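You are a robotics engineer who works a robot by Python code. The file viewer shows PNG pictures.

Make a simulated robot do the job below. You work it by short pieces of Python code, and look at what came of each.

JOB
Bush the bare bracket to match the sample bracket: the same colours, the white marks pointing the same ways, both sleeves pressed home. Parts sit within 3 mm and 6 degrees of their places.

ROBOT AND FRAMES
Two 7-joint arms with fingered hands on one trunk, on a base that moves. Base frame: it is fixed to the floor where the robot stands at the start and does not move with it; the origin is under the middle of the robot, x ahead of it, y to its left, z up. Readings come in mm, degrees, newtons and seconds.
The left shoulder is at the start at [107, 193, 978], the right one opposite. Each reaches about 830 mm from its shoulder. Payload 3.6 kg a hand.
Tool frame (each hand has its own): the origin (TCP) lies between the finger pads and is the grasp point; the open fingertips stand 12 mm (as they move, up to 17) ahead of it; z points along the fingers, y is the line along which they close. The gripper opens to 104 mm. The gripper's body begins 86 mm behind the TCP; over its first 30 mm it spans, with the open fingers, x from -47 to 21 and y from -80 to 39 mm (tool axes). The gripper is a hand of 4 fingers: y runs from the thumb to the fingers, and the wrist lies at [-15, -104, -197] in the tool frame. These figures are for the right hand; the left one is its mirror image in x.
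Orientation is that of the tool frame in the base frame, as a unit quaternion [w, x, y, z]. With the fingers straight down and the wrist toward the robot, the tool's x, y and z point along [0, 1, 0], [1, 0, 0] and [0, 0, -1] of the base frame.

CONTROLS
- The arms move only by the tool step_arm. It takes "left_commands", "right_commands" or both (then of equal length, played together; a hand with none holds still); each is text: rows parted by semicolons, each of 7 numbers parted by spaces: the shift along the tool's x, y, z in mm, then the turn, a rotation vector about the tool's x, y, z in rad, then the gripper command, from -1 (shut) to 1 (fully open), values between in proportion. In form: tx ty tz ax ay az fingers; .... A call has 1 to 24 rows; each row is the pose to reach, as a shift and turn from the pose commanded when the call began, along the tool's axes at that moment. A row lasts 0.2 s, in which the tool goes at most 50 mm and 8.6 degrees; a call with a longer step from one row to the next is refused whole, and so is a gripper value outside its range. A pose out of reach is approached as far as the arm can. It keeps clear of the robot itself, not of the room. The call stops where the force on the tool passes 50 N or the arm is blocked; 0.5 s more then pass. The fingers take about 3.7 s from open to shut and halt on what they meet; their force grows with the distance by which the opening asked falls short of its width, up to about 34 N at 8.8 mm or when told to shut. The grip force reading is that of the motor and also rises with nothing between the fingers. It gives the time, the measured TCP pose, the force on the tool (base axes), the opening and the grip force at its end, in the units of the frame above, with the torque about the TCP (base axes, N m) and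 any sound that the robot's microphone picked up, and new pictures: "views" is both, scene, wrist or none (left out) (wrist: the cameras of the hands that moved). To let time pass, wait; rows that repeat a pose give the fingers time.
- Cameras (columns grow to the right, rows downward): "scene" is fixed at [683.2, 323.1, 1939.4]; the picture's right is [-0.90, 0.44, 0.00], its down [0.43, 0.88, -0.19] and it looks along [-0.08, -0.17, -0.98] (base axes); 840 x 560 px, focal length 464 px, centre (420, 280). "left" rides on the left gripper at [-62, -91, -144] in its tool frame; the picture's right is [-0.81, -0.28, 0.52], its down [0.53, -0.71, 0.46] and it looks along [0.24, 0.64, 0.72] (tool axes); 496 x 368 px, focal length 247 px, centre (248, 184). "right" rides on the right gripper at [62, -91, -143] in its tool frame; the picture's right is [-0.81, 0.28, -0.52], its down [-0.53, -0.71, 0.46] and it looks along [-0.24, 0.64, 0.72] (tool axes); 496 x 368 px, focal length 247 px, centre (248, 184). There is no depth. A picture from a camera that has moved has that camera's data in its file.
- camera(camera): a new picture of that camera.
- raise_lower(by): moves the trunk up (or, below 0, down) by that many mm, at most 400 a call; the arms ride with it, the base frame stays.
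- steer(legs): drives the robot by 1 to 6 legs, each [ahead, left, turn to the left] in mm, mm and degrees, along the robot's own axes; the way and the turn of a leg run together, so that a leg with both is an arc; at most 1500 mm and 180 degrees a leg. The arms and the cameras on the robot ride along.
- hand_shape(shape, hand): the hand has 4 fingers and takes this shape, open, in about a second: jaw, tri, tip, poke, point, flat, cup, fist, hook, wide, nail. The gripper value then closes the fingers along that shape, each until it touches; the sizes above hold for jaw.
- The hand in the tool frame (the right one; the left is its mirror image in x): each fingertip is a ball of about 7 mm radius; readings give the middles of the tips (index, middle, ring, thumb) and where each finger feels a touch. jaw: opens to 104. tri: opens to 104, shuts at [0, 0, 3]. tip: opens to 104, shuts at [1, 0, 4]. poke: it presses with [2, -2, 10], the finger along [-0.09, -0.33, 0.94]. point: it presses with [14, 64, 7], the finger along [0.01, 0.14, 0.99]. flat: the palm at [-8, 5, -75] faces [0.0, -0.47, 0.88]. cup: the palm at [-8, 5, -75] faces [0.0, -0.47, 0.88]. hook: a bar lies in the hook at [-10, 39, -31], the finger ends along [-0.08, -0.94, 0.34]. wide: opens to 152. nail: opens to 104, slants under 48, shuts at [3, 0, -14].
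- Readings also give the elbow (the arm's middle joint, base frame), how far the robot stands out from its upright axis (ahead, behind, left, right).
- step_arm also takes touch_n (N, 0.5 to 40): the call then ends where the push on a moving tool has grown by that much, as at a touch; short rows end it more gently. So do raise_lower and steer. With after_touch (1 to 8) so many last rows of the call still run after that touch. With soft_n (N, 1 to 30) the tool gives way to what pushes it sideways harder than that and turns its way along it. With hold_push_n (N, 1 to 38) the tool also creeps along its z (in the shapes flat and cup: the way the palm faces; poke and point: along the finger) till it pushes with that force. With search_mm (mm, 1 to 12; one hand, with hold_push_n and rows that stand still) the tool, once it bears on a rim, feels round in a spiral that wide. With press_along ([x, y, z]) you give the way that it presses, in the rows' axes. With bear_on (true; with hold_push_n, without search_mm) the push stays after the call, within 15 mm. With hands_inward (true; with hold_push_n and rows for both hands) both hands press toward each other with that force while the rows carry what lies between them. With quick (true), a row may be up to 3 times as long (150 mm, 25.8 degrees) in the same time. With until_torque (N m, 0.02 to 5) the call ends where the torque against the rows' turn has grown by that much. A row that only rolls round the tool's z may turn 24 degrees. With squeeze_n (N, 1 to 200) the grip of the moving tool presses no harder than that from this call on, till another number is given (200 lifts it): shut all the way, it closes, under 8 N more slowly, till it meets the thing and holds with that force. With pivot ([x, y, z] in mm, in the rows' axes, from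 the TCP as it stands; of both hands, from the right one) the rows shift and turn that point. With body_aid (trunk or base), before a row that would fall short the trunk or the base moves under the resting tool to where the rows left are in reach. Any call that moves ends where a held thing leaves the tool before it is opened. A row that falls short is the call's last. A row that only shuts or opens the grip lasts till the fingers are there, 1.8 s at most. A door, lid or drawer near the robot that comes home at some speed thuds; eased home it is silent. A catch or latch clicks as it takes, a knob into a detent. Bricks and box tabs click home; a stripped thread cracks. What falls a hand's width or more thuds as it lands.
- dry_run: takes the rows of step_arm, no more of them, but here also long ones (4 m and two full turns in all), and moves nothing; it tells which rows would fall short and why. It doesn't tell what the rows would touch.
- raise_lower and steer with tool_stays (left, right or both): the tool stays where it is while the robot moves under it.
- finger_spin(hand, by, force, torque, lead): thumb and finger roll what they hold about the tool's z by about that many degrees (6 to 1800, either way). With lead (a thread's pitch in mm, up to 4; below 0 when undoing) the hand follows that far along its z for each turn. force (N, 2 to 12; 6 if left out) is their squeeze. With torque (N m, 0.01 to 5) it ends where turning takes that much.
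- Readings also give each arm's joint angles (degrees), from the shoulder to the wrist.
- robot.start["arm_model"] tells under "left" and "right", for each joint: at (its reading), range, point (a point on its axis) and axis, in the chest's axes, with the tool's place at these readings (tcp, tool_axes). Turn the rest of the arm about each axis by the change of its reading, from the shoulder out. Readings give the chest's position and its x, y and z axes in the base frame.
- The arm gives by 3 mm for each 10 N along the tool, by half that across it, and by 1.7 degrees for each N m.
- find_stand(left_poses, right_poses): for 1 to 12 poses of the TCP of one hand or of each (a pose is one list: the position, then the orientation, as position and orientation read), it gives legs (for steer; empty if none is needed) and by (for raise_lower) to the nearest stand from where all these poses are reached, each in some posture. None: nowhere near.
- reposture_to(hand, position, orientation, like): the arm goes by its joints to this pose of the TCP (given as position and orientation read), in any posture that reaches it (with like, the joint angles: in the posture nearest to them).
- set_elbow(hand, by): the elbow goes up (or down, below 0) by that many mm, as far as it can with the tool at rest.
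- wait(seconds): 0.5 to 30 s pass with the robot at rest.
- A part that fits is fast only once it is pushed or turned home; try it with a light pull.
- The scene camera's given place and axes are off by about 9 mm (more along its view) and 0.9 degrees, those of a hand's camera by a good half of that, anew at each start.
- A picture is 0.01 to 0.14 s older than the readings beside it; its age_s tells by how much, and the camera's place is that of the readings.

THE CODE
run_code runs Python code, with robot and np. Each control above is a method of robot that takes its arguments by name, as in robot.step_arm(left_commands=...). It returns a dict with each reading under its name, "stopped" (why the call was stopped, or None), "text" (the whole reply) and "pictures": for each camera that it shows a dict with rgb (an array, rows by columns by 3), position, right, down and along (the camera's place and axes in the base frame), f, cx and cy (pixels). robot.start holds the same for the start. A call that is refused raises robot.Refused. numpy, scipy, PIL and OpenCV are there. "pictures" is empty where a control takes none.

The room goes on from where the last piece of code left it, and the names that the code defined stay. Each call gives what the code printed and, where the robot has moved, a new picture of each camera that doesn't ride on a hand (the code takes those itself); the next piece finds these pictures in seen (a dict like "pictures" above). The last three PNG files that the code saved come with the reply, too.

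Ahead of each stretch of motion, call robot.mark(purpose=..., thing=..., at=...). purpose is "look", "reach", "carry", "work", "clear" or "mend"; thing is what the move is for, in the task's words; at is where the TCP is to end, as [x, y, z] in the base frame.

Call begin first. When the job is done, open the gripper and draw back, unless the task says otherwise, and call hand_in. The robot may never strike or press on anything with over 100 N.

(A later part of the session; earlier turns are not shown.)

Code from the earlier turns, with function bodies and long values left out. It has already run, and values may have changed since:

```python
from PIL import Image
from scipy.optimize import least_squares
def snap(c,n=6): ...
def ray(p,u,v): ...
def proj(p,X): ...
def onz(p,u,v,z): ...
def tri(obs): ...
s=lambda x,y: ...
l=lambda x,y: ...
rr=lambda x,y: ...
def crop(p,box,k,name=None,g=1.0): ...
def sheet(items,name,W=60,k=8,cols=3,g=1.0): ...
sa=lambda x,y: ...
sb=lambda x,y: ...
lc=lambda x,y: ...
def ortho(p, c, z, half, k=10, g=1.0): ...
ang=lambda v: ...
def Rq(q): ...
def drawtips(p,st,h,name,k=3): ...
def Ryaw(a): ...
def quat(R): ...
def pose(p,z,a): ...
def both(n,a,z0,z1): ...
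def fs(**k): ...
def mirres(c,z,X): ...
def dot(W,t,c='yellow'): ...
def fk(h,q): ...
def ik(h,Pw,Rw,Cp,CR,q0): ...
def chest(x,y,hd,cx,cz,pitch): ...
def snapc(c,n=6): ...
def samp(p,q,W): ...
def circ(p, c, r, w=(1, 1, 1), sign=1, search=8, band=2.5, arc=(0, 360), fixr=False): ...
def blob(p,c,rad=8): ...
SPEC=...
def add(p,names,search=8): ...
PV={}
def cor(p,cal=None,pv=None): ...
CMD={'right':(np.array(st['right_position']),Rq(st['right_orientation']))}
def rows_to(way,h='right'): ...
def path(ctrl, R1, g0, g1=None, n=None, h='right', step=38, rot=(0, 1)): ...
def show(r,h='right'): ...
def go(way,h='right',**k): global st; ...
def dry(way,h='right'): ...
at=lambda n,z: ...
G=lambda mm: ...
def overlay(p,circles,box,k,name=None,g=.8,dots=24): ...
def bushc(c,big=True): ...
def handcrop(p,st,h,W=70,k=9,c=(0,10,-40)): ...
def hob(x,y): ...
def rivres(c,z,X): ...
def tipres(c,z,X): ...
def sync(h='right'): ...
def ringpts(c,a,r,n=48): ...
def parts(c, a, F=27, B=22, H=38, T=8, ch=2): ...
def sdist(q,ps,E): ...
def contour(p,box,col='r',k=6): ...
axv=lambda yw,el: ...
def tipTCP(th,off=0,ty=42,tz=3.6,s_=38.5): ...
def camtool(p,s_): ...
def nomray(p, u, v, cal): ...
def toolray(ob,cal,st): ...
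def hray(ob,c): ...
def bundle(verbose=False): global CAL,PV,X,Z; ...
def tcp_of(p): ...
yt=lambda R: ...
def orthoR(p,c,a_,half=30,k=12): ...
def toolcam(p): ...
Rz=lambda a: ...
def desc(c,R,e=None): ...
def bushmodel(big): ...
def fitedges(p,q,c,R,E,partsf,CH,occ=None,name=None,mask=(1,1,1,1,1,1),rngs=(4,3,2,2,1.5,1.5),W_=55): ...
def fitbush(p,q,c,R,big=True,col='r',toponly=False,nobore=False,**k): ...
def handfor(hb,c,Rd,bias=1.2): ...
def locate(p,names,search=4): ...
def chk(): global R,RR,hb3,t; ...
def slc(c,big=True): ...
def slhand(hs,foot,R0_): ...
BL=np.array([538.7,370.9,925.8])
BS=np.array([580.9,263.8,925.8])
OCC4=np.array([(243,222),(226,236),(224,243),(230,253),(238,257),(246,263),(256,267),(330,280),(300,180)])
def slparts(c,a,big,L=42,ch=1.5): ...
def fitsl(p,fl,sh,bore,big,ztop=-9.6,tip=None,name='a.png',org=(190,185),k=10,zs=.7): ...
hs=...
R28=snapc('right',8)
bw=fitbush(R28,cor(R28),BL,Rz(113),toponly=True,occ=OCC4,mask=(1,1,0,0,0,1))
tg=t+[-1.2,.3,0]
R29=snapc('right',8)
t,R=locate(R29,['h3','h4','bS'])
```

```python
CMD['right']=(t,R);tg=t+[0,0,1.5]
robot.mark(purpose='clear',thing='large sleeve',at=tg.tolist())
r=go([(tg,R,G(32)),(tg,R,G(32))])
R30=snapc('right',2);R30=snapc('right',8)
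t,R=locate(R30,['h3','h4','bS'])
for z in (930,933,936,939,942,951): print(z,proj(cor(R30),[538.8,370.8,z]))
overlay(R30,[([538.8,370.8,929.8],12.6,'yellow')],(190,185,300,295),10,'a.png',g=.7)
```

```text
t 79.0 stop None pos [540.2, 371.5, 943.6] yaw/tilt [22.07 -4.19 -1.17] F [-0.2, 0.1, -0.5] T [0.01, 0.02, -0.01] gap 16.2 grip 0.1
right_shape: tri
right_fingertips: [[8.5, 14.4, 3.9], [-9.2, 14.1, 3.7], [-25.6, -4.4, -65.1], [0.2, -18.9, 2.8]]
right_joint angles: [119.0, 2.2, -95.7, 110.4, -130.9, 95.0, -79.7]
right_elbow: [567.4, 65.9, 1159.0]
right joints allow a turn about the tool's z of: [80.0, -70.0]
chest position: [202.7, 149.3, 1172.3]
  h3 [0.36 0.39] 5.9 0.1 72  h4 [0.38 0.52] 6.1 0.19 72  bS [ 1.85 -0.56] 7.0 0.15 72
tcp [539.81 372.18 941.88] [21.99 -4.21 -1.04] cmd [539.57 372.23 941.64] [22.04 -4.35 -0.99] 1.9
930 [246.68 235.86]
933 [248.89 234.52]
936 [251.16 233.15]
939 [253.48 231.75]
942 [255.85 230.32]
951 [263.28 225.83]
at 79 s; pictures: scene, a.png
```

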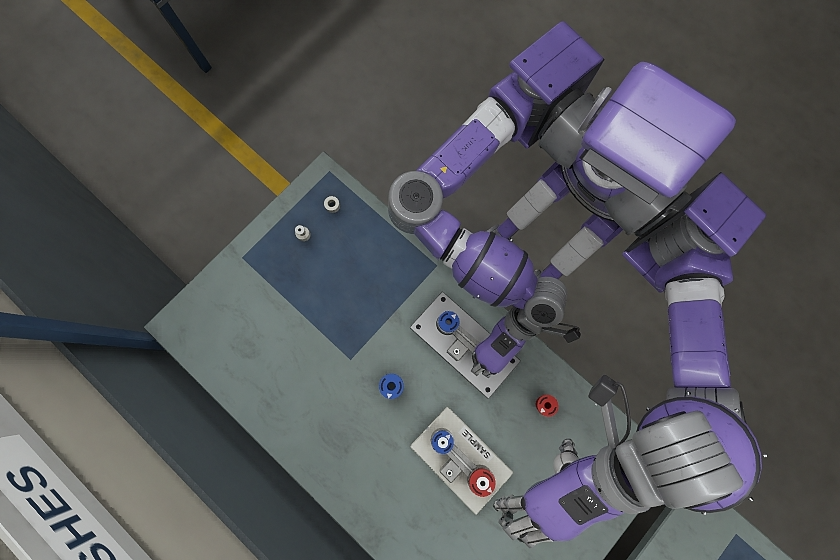

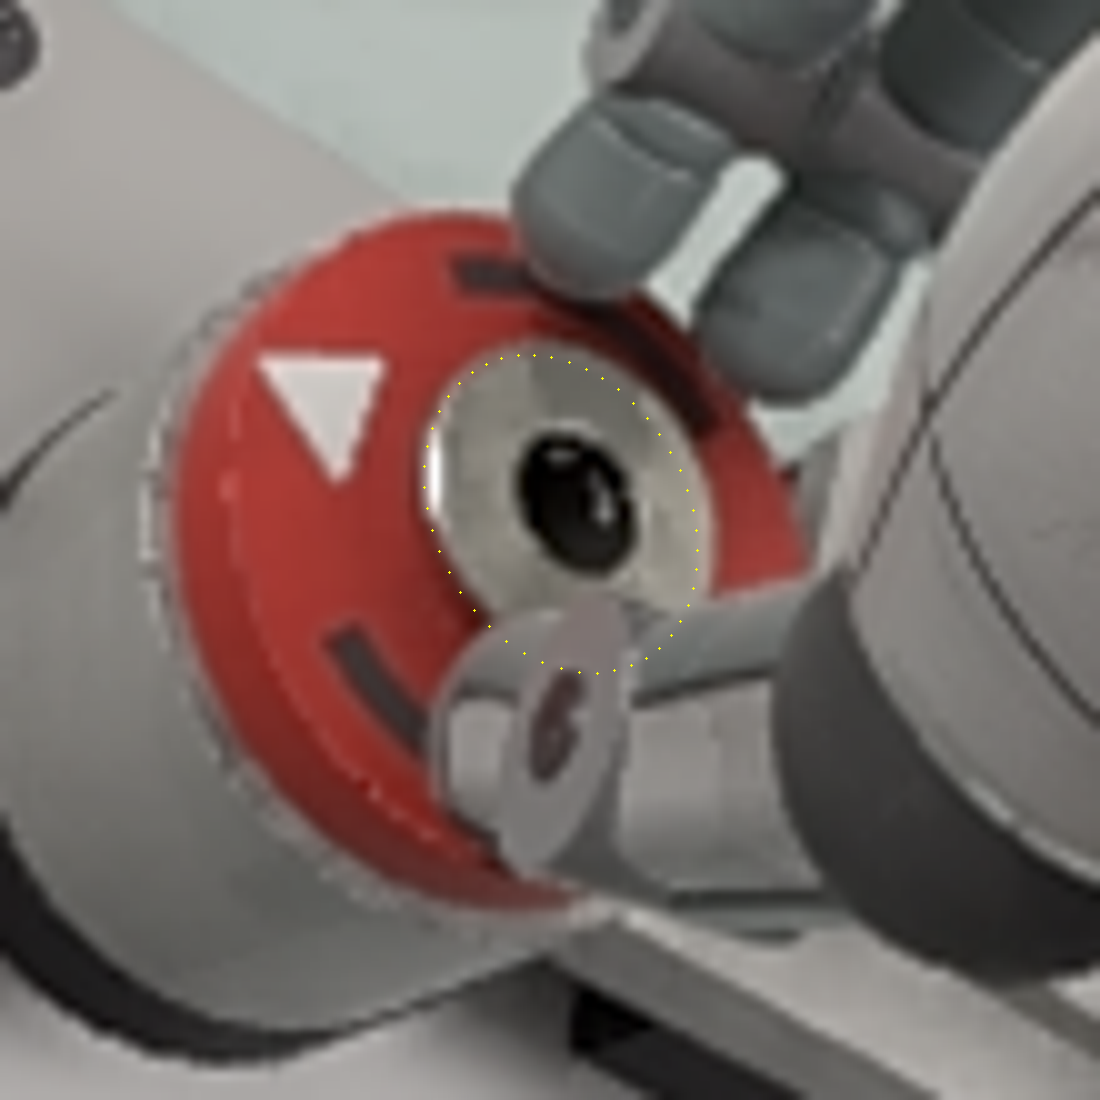

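```python
CMD['right']=(t,R);Rp=Ryaw(22)
pp=np.array([538.8,370.8,948])+Rp.apply([-.3,1.5,0])
robot.mark(purpose='work',thing='large sleeve',at=[pp[0],pp[1],942])
r=go([(pp,Rp,G(30)),(pp,Rp,G(1.5))])
r=go([(pp,Rp,G(1.5))]*8,hold_push_n=25)
R31=snapc('right',8)
t,R=locate(R31,['h3','h4','bS'])
overlay(R31,[([538.8,370.8,929.8],12.6,'yellow'),([538.8,370.8,925.8],13,'cyan')],(190,185,300,295),10,'a.png',g=.7)
```

```text
t 81.3 stop None pos [541.0, 370.7, 948.7] yaw/tilt [22.18 -0.16  0.03] F [0.1, -0.3, -0.5] T [-0.02, -0.01, 0.02] gap 0.0 grip 7.7
right_shape: tri
right_fingertips: [[8.8, 3.6, 4.1], [-8.2, 3.7, 4.0], [-25.5, -7.0, -56.2], [0.6, -7.2, 3.4]]
right_joint angles: [118.5, 4.4, -93.1, 109.9, -127.8, 92.7, -81.5]
right_elbow: [569.5, 56.3, 1160.2]
right joints allow a turn about the tool's z of: [80.0, -70.0]
chest position: [202.7, 149.3, 1172.3]
t 83.0 stop None pos [537.8, 370.3, 942.7] yaw/tilt [22.18 -0.03  0.67] F [-4.2, -2.4, 24.6] T [-0.04, 0.24, 0.03] gap 0.0 grip 10.1
right_mean force: [-2.69, -2.02, 17.65]
right_shape: tri
right_fingertips: [[9.5, 0.7, 4.0], [-9.7, 2.1, 2.7], [-24.8, -4.2, -65.7], [-0.2, -4.5, 1.9]]
right_touch: [[5.3, 1.5, 8.1], -, -, [1.3, -6.5, 9.3]]
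right_joint angles: [117.8, 4.4, -93.8, 109.9, -128.8, 91.8, -81.1]
right_elbow: [573.0, 53.1, 1155.6]
right joints allow a turn about the tool's z of: [90.0, -70.0]
chest position: [200.1, 149.0, 1173.3]
heard: snap
  h3 [ 1.04 -0.1 ] 5.9 0.05 72  h4 [ 1.38 -0.02] 6.1 0.17 72  bS [ 2.64 -1.75] 7.0 0.1 72
tcp [538.87 372.18 941.51] [22.15 -0.03  0.69] cmd [537.8 370.3 942.7] [22.18 -0.03  0.67] 2.5
at 83 s; pictures: scene, a.png
```

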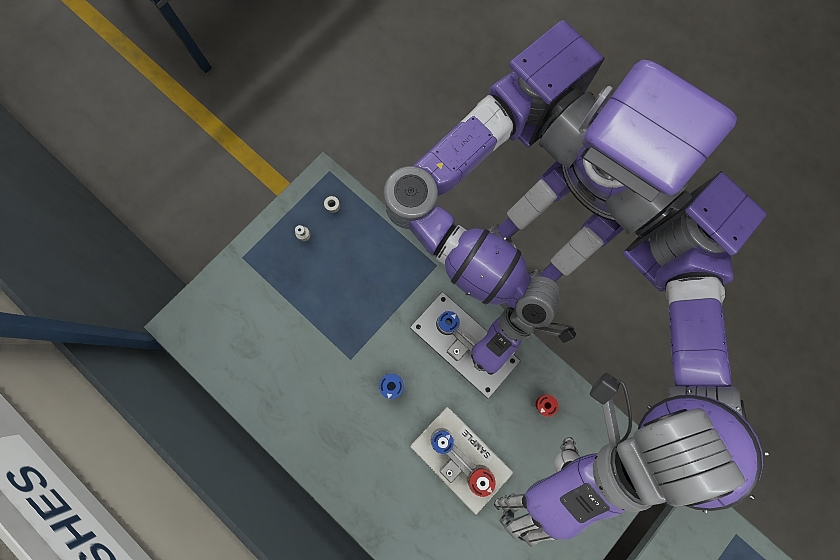

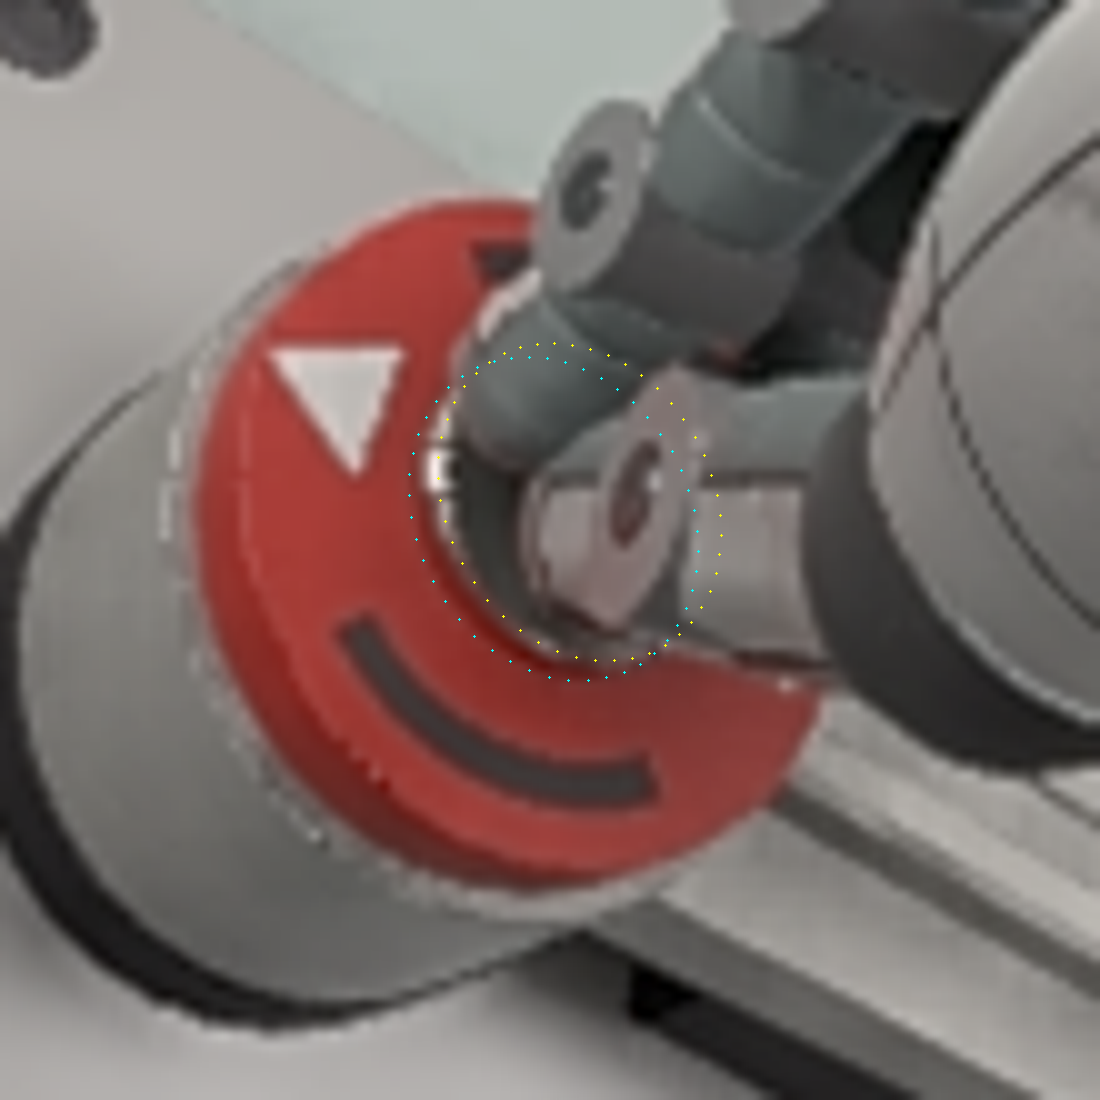

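```python
CMD['right']=(t+[1.5,0,-10.5],Rp)
Rg=Ryaw(5)
robot.mark(purpose='reach',thing='small sleeve',at=at('slS',892).tolist())
w=path([t+[0,0,60],at('slS',995),at('slS',925)],Rg,G(4),G(40));w=[(a,b,min(G(40),G(4)+(c-G(4))*1.4)) for a,b,c in w]
r=go(w)
R32=snapc('right',8);st32=r;S32=snapc('scene',4)
t,R=locate(R32,['slS'])
cs=circ(R32,X['slS']+[0,0,.3],11,(1,0,-1),-1,0,1.5,arc=(-130,20));print(cs,circ(R32,X['slS']-[0,0,23.6],16.3,(1,1,1),-1,0,2,arc=(40,210)))
overlay(R32,slc(X['slS'],False),(190,195,275,280),10,'a.png')
```

```text
t 87.2 stop None pos [793.2, -86.1, 924.4] yaw/tilt [4.94 0.08 0.08] F [-0.1, 0.1, 0.2] T [0.01, -0.01, -0.01] gap 37.8 grip 0.1
right_shape: tri
right_fingertips: [[8.9, 26.6, 3.8], [-9.0, 26.7, 3.6], [-25.5, -7.0, -55.4], [0.3, -27.6, 2.9]]
right_joint angles: [112.2, 72.6, -90.4, 99.7, -118.9, 56.2, -133.5]
right_elbow: [455.9, -282.0, 1154.0]
right joints allow a turn about the tool's z of: [140.0, -20.0]
chest position: [201.9, 150.6, 1175.5]
  slS [ 1.18 -0.19] 3.8 0.05 72
tcp [793.07 -85.21 923.79] [ 4.8   0.07 -0.1 ] cmd [793.54 -83.58 925.  ] [ 5.  0. -0.] 0.6
(array([793.4 , -83.39, 901.56]), np.float64(10.89292084204658), np.float64(0.052121407357853755), 72) (array([793.12, -83.05, 877.66]), np.float64(15.86664048125923), np.float64(0.09414360557857115), 72)
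at 87 s; pictures: scene, a.png
```

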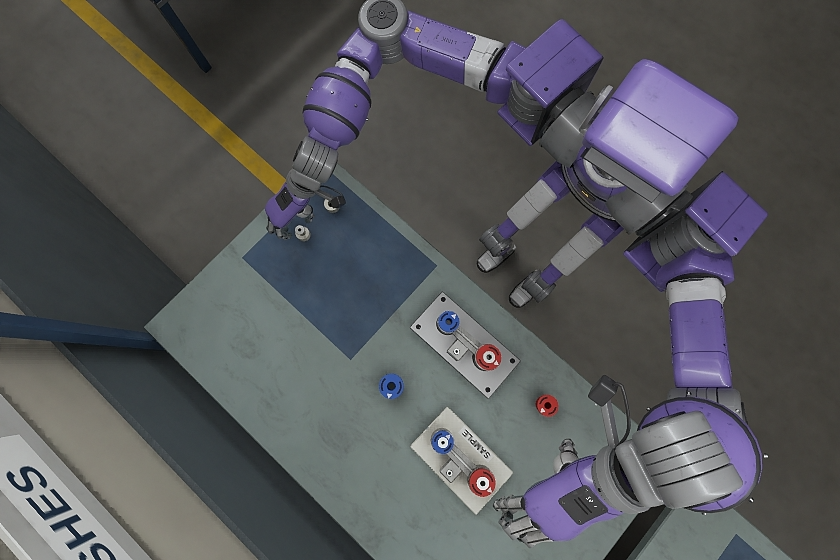

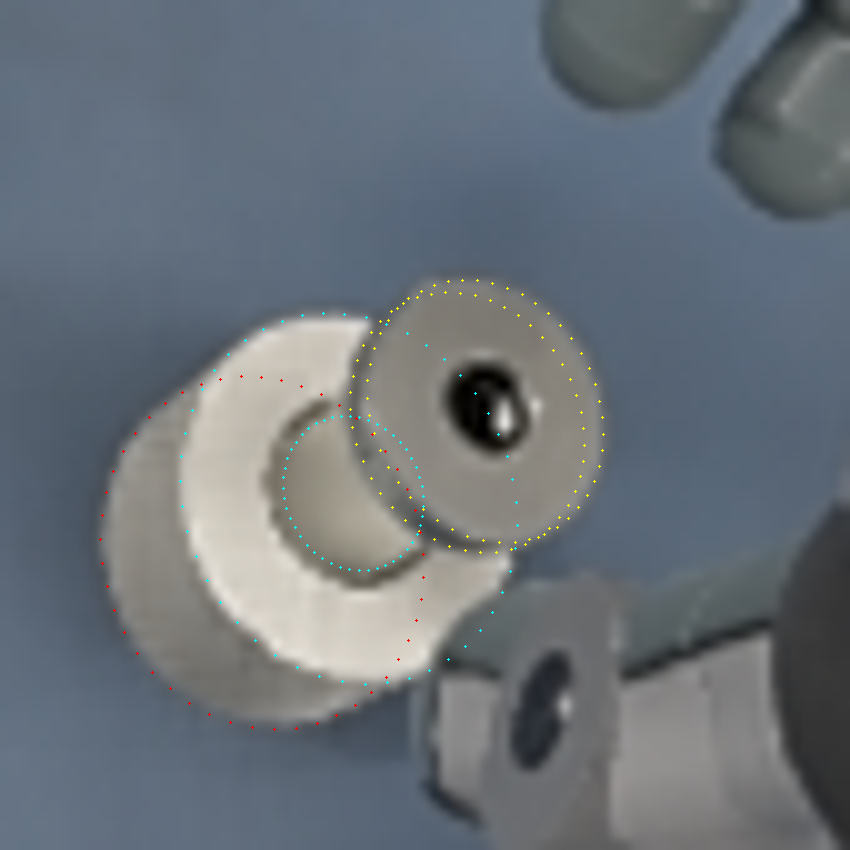

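```python
CMD['right']=(t,R)
tg=np.array([793.4,-83.4,892.2])-Rg.apply([0,.5,0])
robot.mark(purpose='reach',thing='small sleeve',at=tg.tolist())
r=go([(np.r_[tg[:2],z],Rg,G(gp)) for z,gp in ((918,38),(907,38),(897,34),(892.2,31))]+[(tg,Rg,-1)],squeeze_n=8.5)
R33=snapc('right',2);R33=snapc('right',6);st33=r
crop(R33,(190,185,300,295),9,'a.png',g=.7)
```

```text
t 90.3 stop None pos [794.7, -83.4, 893.1] yaw/tilt [ 5.43 -0.01 -0.16] F [0.2, 0.2, 0.0] T [0.02, -0.01, -0.01] gap 5.0 grip 6.1
right_shape: tri
right_fingertips: [[8.8, 9.8, 5.4], [-8.8, 9.9, 3.8], [-24.5, -7.0, -61.1], [-0.3, -11.3, 3.7]]
right_touch: [[5.8, 8.5, -0.3], [-4.2, 6.5, 3.0], -, [0.7, -6.8, -1.4]]
right_joint angles: [108.6, 71.5, -91.4, 98.3, -121.8, 52.2, -131.7]
right_elbow: [461.0, -275.0, 1144.8]
right joints allow a turn about the tool's z of: [140.0, -20.0]
chest position: [201.9, 150.6, 1175.5]
at 90 s; pictures: scene, a.png
```

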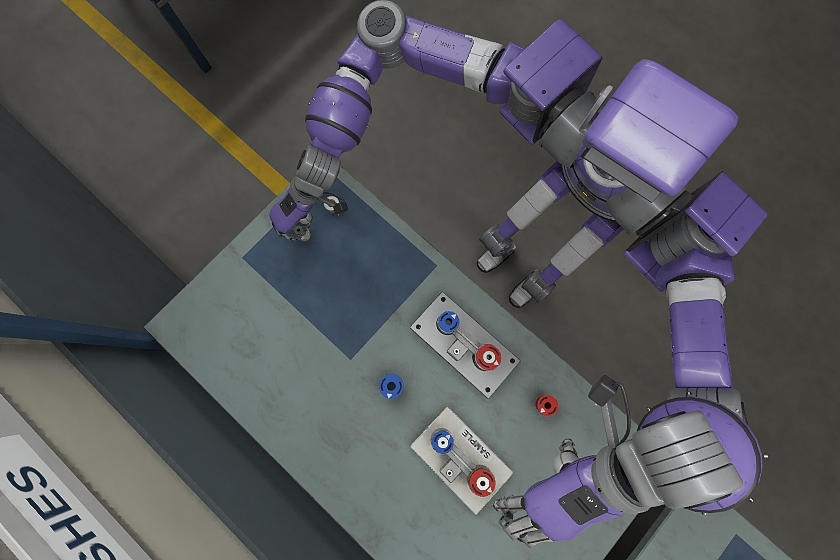

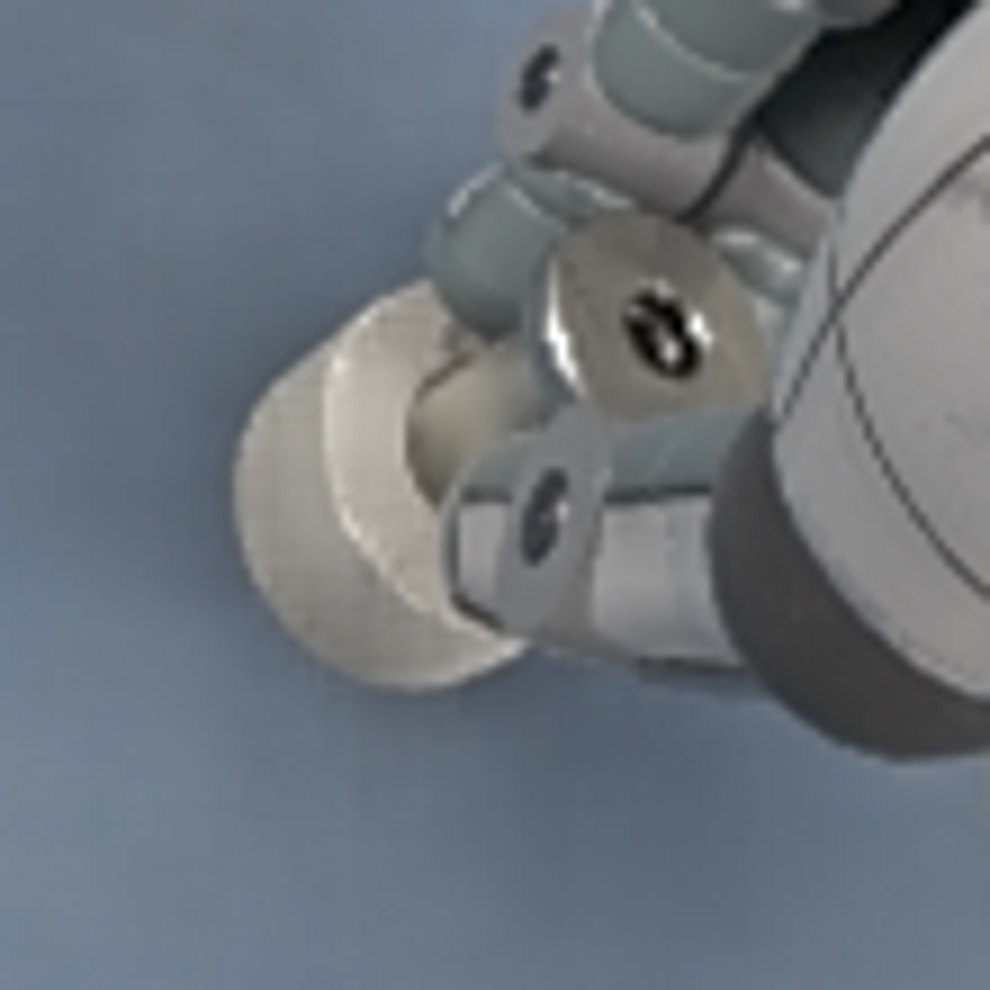

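```python
robot.mark(purpose='carry',thing='small sleeve',at=at('eS',940).tolist())
p0=CMD['right'][0]
r=go([(p0+[0,0,z],Rg,-1) for z in (4,11,20,31,42)])
R34=snapc('right',10);st34=r;S34=snapc('scene',4)
crop(R34,(190,185,300,295),10,'a.png',g=.7);crop(S34,(270,200,330,260),14,'b.png',g=.8)
```

```text
t 91.8 stop None pos [793.6, -82.3, 935.4] yaw/tilt [ 5.43  0.   -0.  ] F [0.8, 0.5, -0.5] T [-0.02, 0.01, 0.04] gap 5.1 grip 5.7
right_shape: tri
right_fingertips: [[8.8, 9.8, 5.4], [-9.4, 8.9, 3.6], [-24.8, -4.7, -64.8], [-0.3, -11.3, 3.7]]
right_touch: [[5.7, 7.7, -0.4], [-3.8, 7.2, 2.5], -, [-0.1, -7.8, 0.1]]
right_joint angles: [112.3, 72.4, -88.4, 99.8, -117.8, 57.8, -134.9]
right_elbow: [460.4, -282.0, 1155.6]
right joints allow a turn about the tool's z of: [140.0, -20.0]
chest position: [201.8, 150.6, 1175.5]
at 92 s; pictures: scene, a.png, b.png
```

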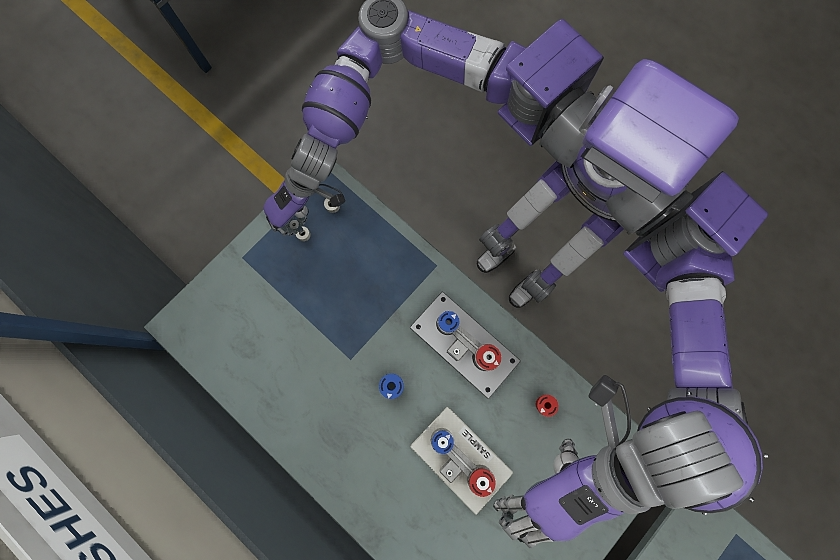

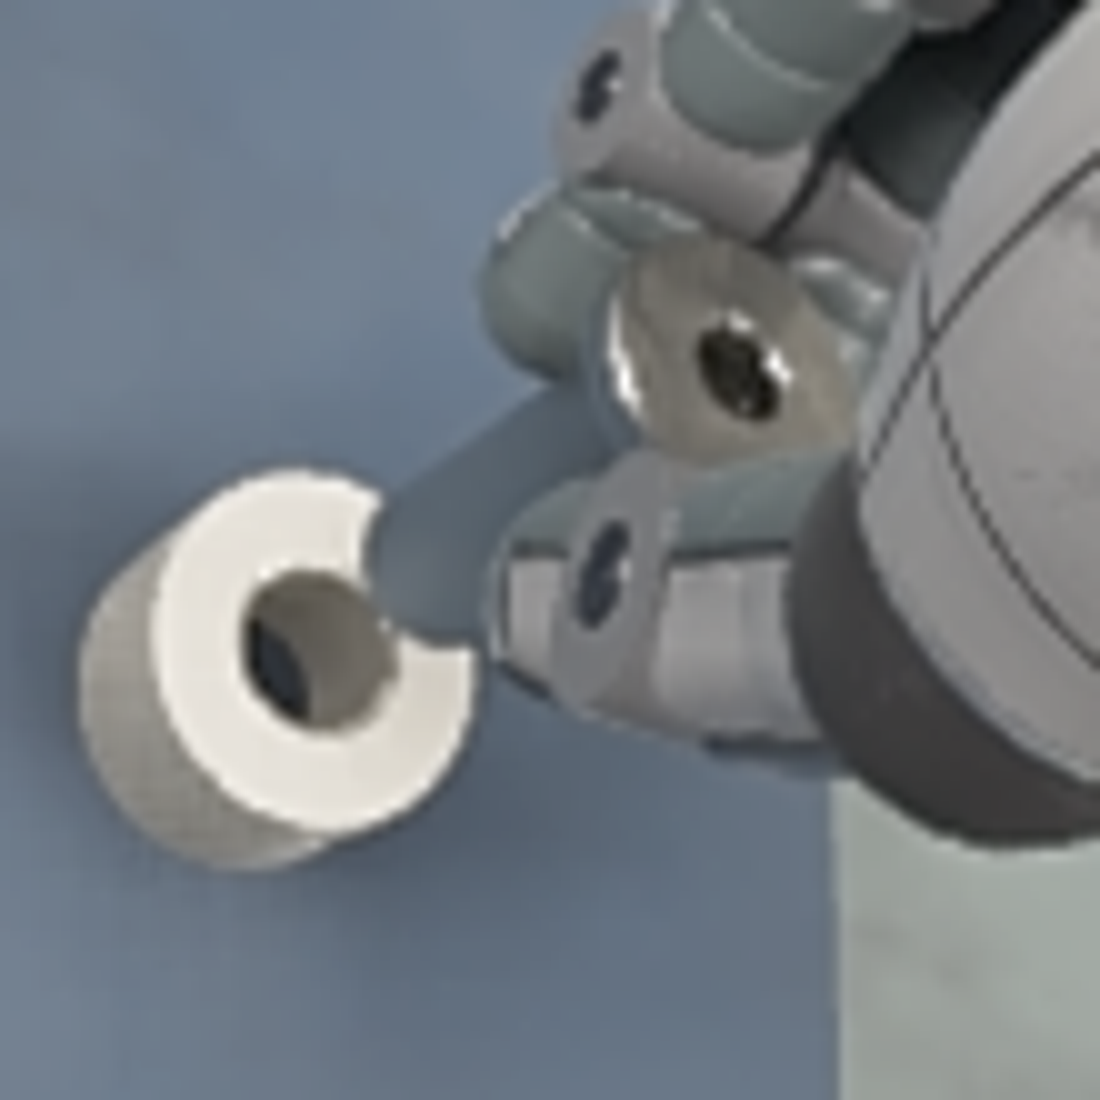

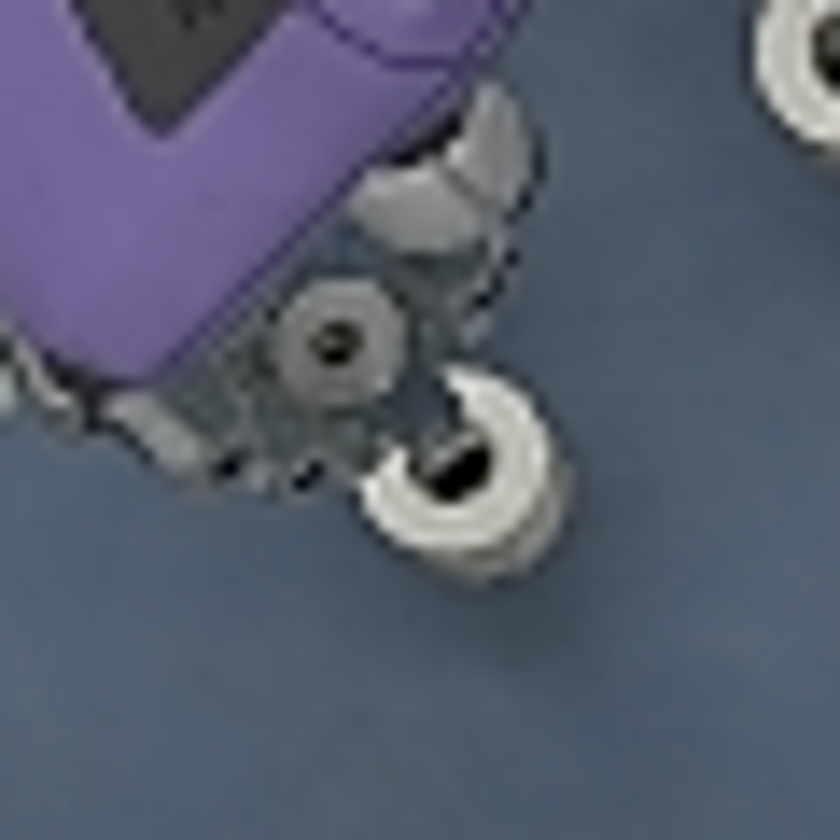

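```python
X['hoS']=np.array([793.15,-83.1,877.66]);c=circ(R34,X['hoS'],15.9,(1,1,1),-1,0,2.5,arc=(40,230));print(c)
uv=proj(cor(R34),c[0]);so=least_squares(lambda x:np.r_[x/[.8,.8,.8,.12,.12,.12],(proj(cor(R34,None,{id(R34):x}),X['hoS'])-uv)/.3],np.zeros(6));PV[id(R34)]=so.x;t,R=tcp_of(R34);print(t,CMD['right'][0])
T3,e=tri([(cor(R34),190+73.8,185+37.3),(cor(S34),270+338/14,200+343/14)]);print(R.inv().apply(T3-t),e)
hs=fitsl(R34,[(650,243),(700,233),(750,243),(790,277),(830,335),(850,390),(590,340),(597,400),(615,440)],[(540,387),(460,440),(386,497),(367,530),(366,570),(385,610),(410,635),(445,650)],(738,373),False,ztop=-10,tip=(0.3,1))
```

```text
(array([794.26, -82.79, 877.66]), np.float64(16.289587962185124), np.float64(0.10131130433410007), 72)
[792.84 -82.07 935.85] [792.9  -83.44 934.2 ]
[-1.15  1.98 -9.16] [array([0.3, 0.1]), array([0. , 0.1])]
top [-0.83  2.18 -9.92] lean [-3.27  5.85 -0.08] foot [ 1.57 -2.11 31.79] at tips [-0.11  0.9   2.49] cost 4.4 [ 0.2 -0.5  1.5  0.2 -0.7 -0.5 -1.1 -0.2 -0.1  0.7  1.3 -0.2 -0.6 -0.2 -0.3  0.   1.   0.4 -1.4  0.1 -0.3 -0.7 -0.2]
at 92 s; pictures: a.png
```

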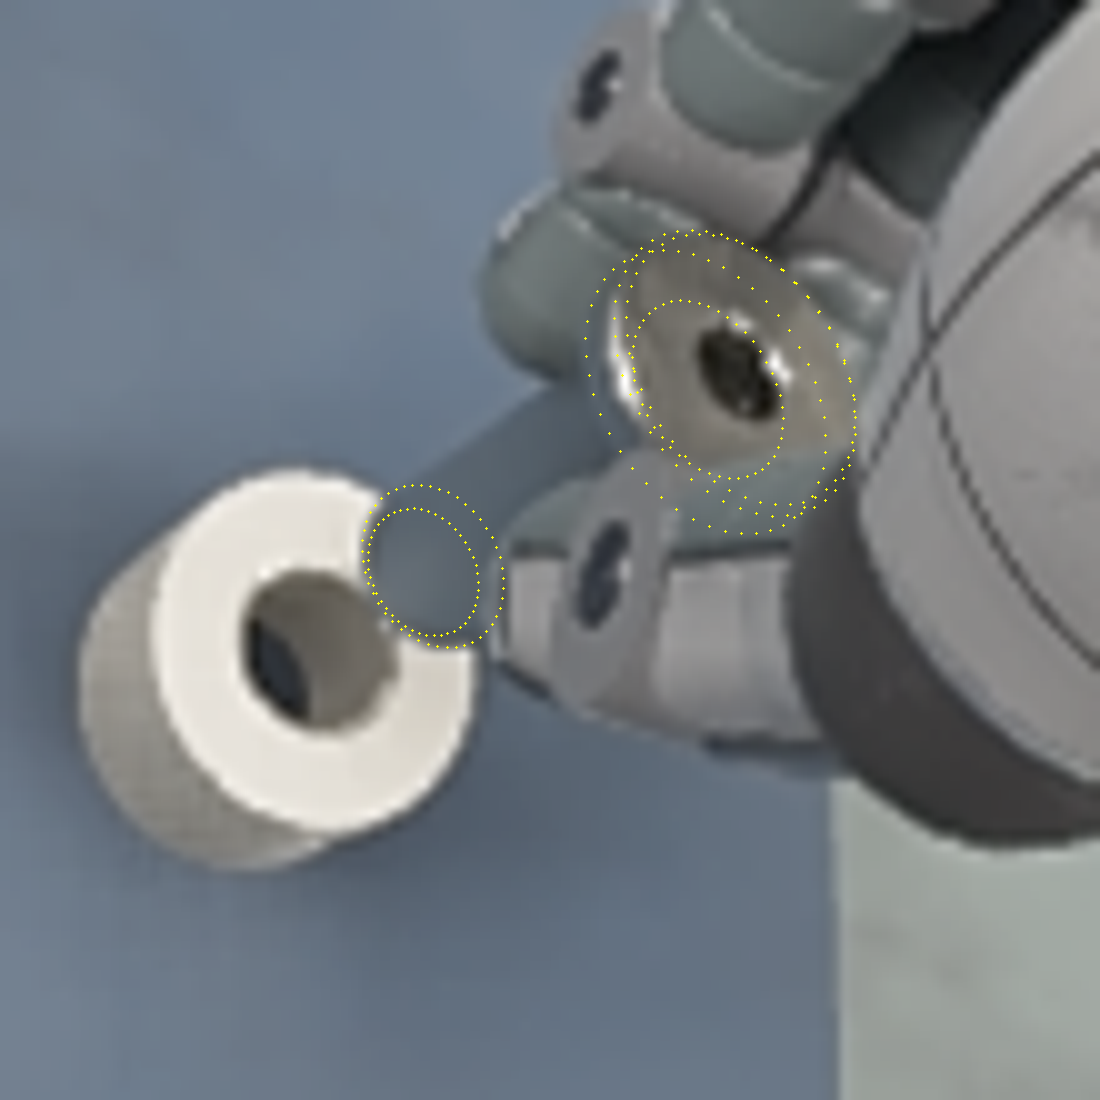

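```python
CMD['right']=(.5*t+.5*CMD['right'][0],R)
tg,Rt=slhand(hs,BS+[0,0,7],Ryaw(25));print(tg,yt(Rt))
p0=CMD['right'][0]
robot.mark(purpose='carry',thing='small sleeve',at=(tg-[0,0,24]).tolist())
w=path([p0+[0,0,55],tg+[0,0,40],tg+[0,0,6]],Rt,-1,n=17)+[(tg,Rt,-1)]
r=go(w)
R35=snapc('right',10);st35=r
crop(R35,(190,185,300,295),10,'a.png',g=.7);crop(R35,(0,0,496,368),3,'b.png')
t,R=locate(R35,['h2','h3','lug','blueL2'])
```

```text
[579.75 263.54 964.67] [24.97 -6.7  -0.5 ]
t 95.6 stop None pos [582.4, 263.6, 964.2] yaw/tilt [24.76 -6.56 -0.39] F [0.8, 0.2, 0.1] T [-0.03, 0.0, 0.01] gap 4.8 grip 8.6
right_shape: tri
right_fingertips: [[10.6, 9.9, 3.6], [-9.3, 9.8, 3.9], [-24.5, -3.1, -64.8], [-0.3, -11.3, 3.7]]
right_touch: [[6.7, 7.6, 0.3], [-5.3, 6.3, 2.3], -, [0.7, -5.9, 0.6]]
right_joint angles: [119.0, 25.7, -92.8, 128.6, -134.0, 92.7, -88.2]
right_elbow: [581.9, -60.1, 1162.2]
right joints allow a turn about the tool's z of: [290.0, -60.0]
chest position: [203.1, 150.9, 1172.8]
  h2 [ 0.32 -1.27] 6.0 0.14 72  h3 [-4.   3.7] 5.7 0.0 0  lug [-0.3  -1.22] 3.0 0.05 72  blueL2 [-1.59 -1.99] 8.6 0.37 72
tcp [582.23 264.93 965.87] [24.76 -6.65 -0.39] cmd [579.75 263.54 964.67] [24.97 -6.7  -0.5 ] 2.7
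at 96 s; pictures: scene, a.png, b.png
```

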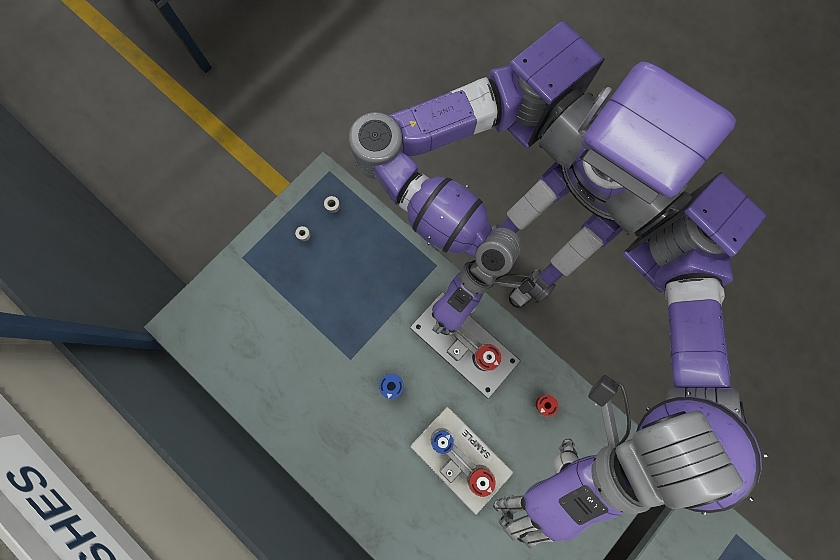

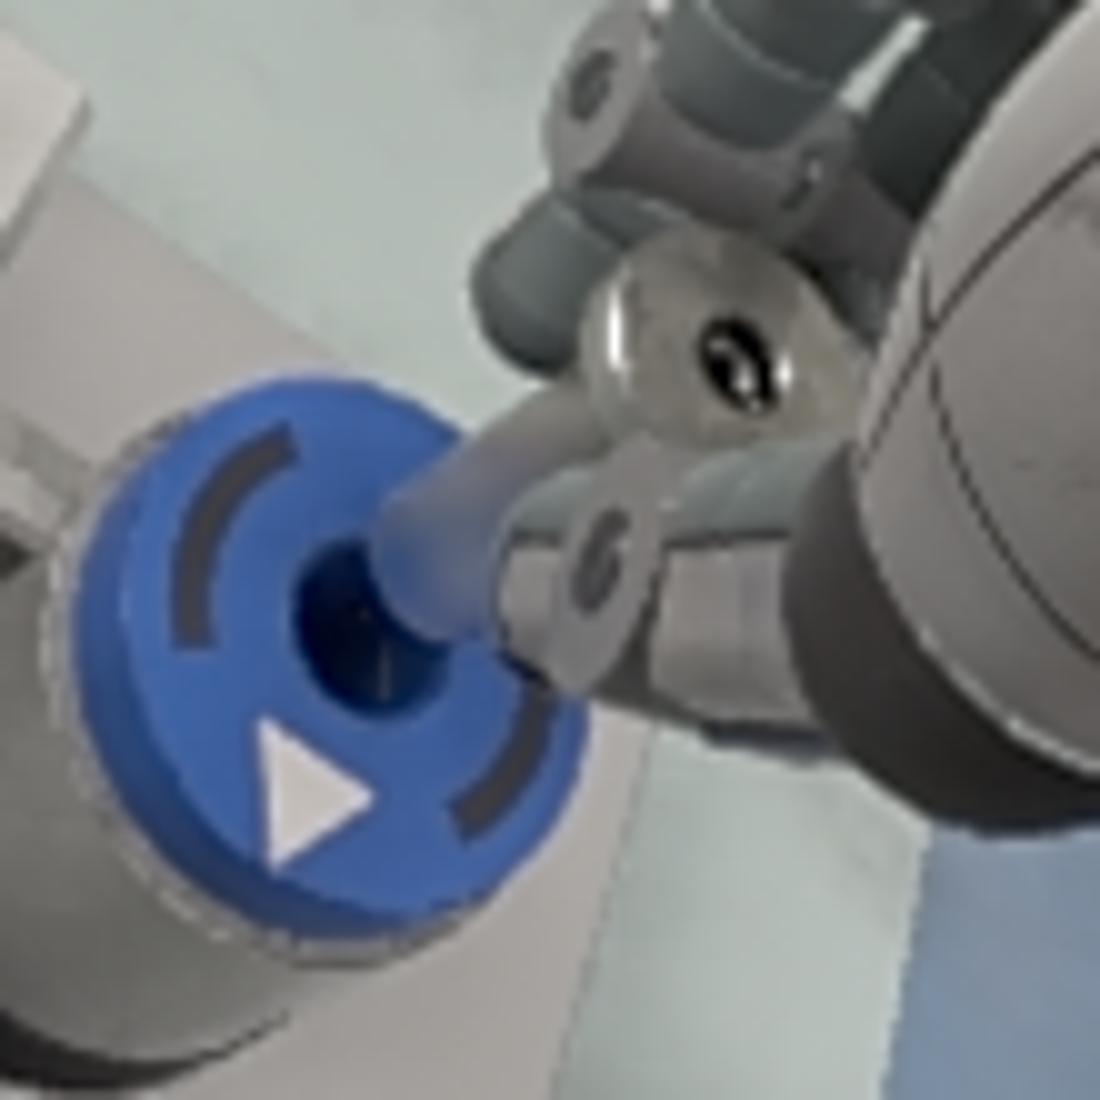

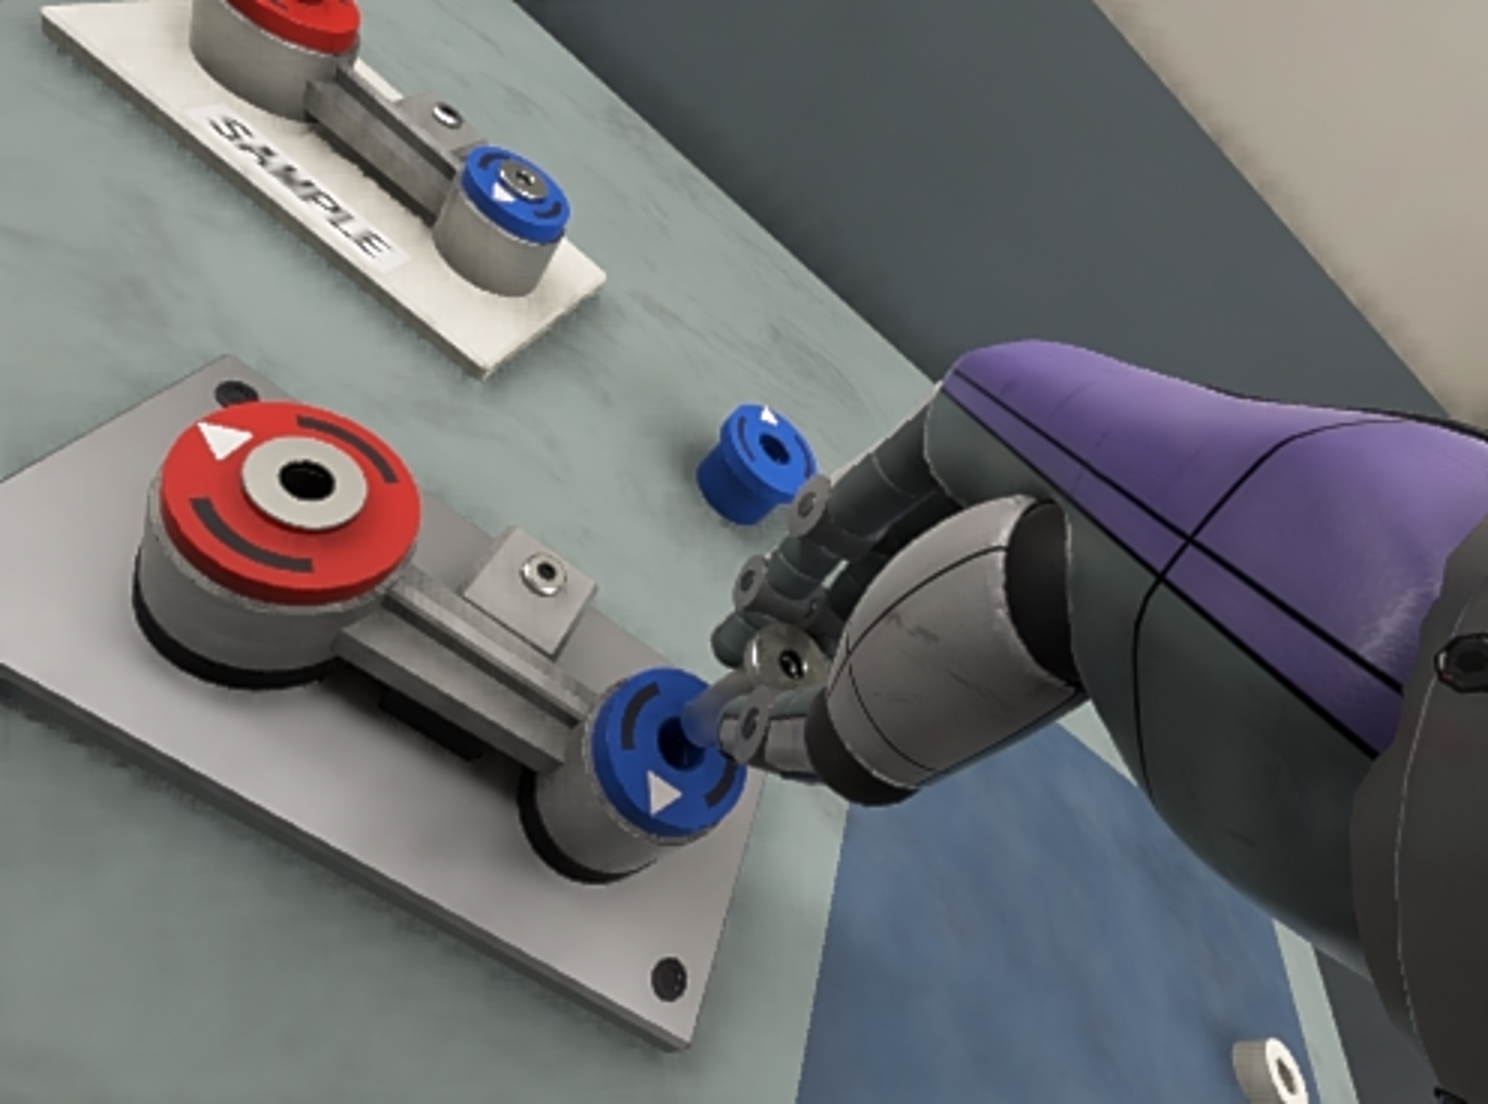

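```python
def relocate(p,extra):
    ob=[(X[n],proj(cor(p),circ(p,X[n],*SPEC[n],search=2)[0])) for n in ('h2','lug')]+[(W,proj(cor(p),c)) for W,c in extra]
    so=least_squares(lambda x:np.concatenate([x/[1,1,1,.15,.15,.15]]+[(proj(cor(p,None,{id(p):x}),W)-uv)/.25 for W,uv in ob]),np.zeros(6),loss='soft_l1',f_scale=2)
    PV[id(p)]=so.x;t,R=tcp_of(p);print('tcp',t,yt(R),round(so.cost,1));return t,R
OCC5=np.array([(243,222),(227,235),(226,241),(229,247),(234,250),(239,250),(246,256),(330,280),(300,180)])
fr=lambda p:fitbush(p,cor(p),BL,Rz(113.5),toponly=True,nobore=True,mask=(1,1,0,0,0,1))
fb=lambda p,**k:fitbush(p,cor(p),BS,Rz(200.3),big=False,col='b',toponly=True,mask=(1,1,0,0,0,1),**k)
t,R=relocate(R35,[(BL,fr(R35)[0]),(BS,fb(R35,occ=OCC5)[0])])
bw=fb(R35,occ=OCC5);desc(*bw);br=fr(R35);desc(*br)
for z in (929,930,931): print(z,circ(R35,np.r_[BL[:2],z],12.6,(0,1,1),-1,0,1.5)[:2])
hs=fitsl(R35,[(650,237),(700,225),(750,237),(790,268),(830,325),(850,380),(581,340),(586,395),(605,435)],[(545,387),(465,440),(390,495),(372,525),(370,565),(387,602),(412,628),(445,641)],(738,365),False,ztop=-9.8,tip=(0.3,1.4))
print('foot',t+R.apply(hs[0]-42*hs[1]),'lean',np.degrees(R.apply(hs[1])[:2]),bw[0])
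```

```text
tcp [582.24 264.83 965.21] [24.77 -6.67 -0.41] 3.8
top [581.24 263.79 925.8 ] mark -159.6 lean [0. 0.] foot [581.24 263.79 887.8 ] (0.2, 151, 0.05)
top [538.9 371.  925.8] mark 113.7 lean [0. 0.] foot [538.9 371.  887.8] (0.18, 160, -0.12)
929 (array([539.43, 371.55, 929.  ]), np.float64(13.026661020122763))
930 (array([538.91, 371.03, 930.  ]), np.float64(12.948698424186075))
931 (array([538.38, 370.51, 931.  ]), np.float64(12.868255314851117))
top [ -0.44   2.24 -10.02] lean [-1.83  4.8   0.1 ] foot [ 0.9  -1.28 31.81] at tips [-0.04  1.19  2.43] cost 3.5 [-0.3  0.4  1.5  0.8 -0.4 -0.7 -0.3  0.8  0.3 -1.4 -0.2 -0.3  0.   0.6  0.1  0.1 -0.5 -0.7 -0.  -0.3  0.3 -0.6 -0.3]
foot [584.41 264.89 933.43] lean [-1.53  0.75] [581.24 263.79 925.8 ]
at 96 s; pictures: a.png
```

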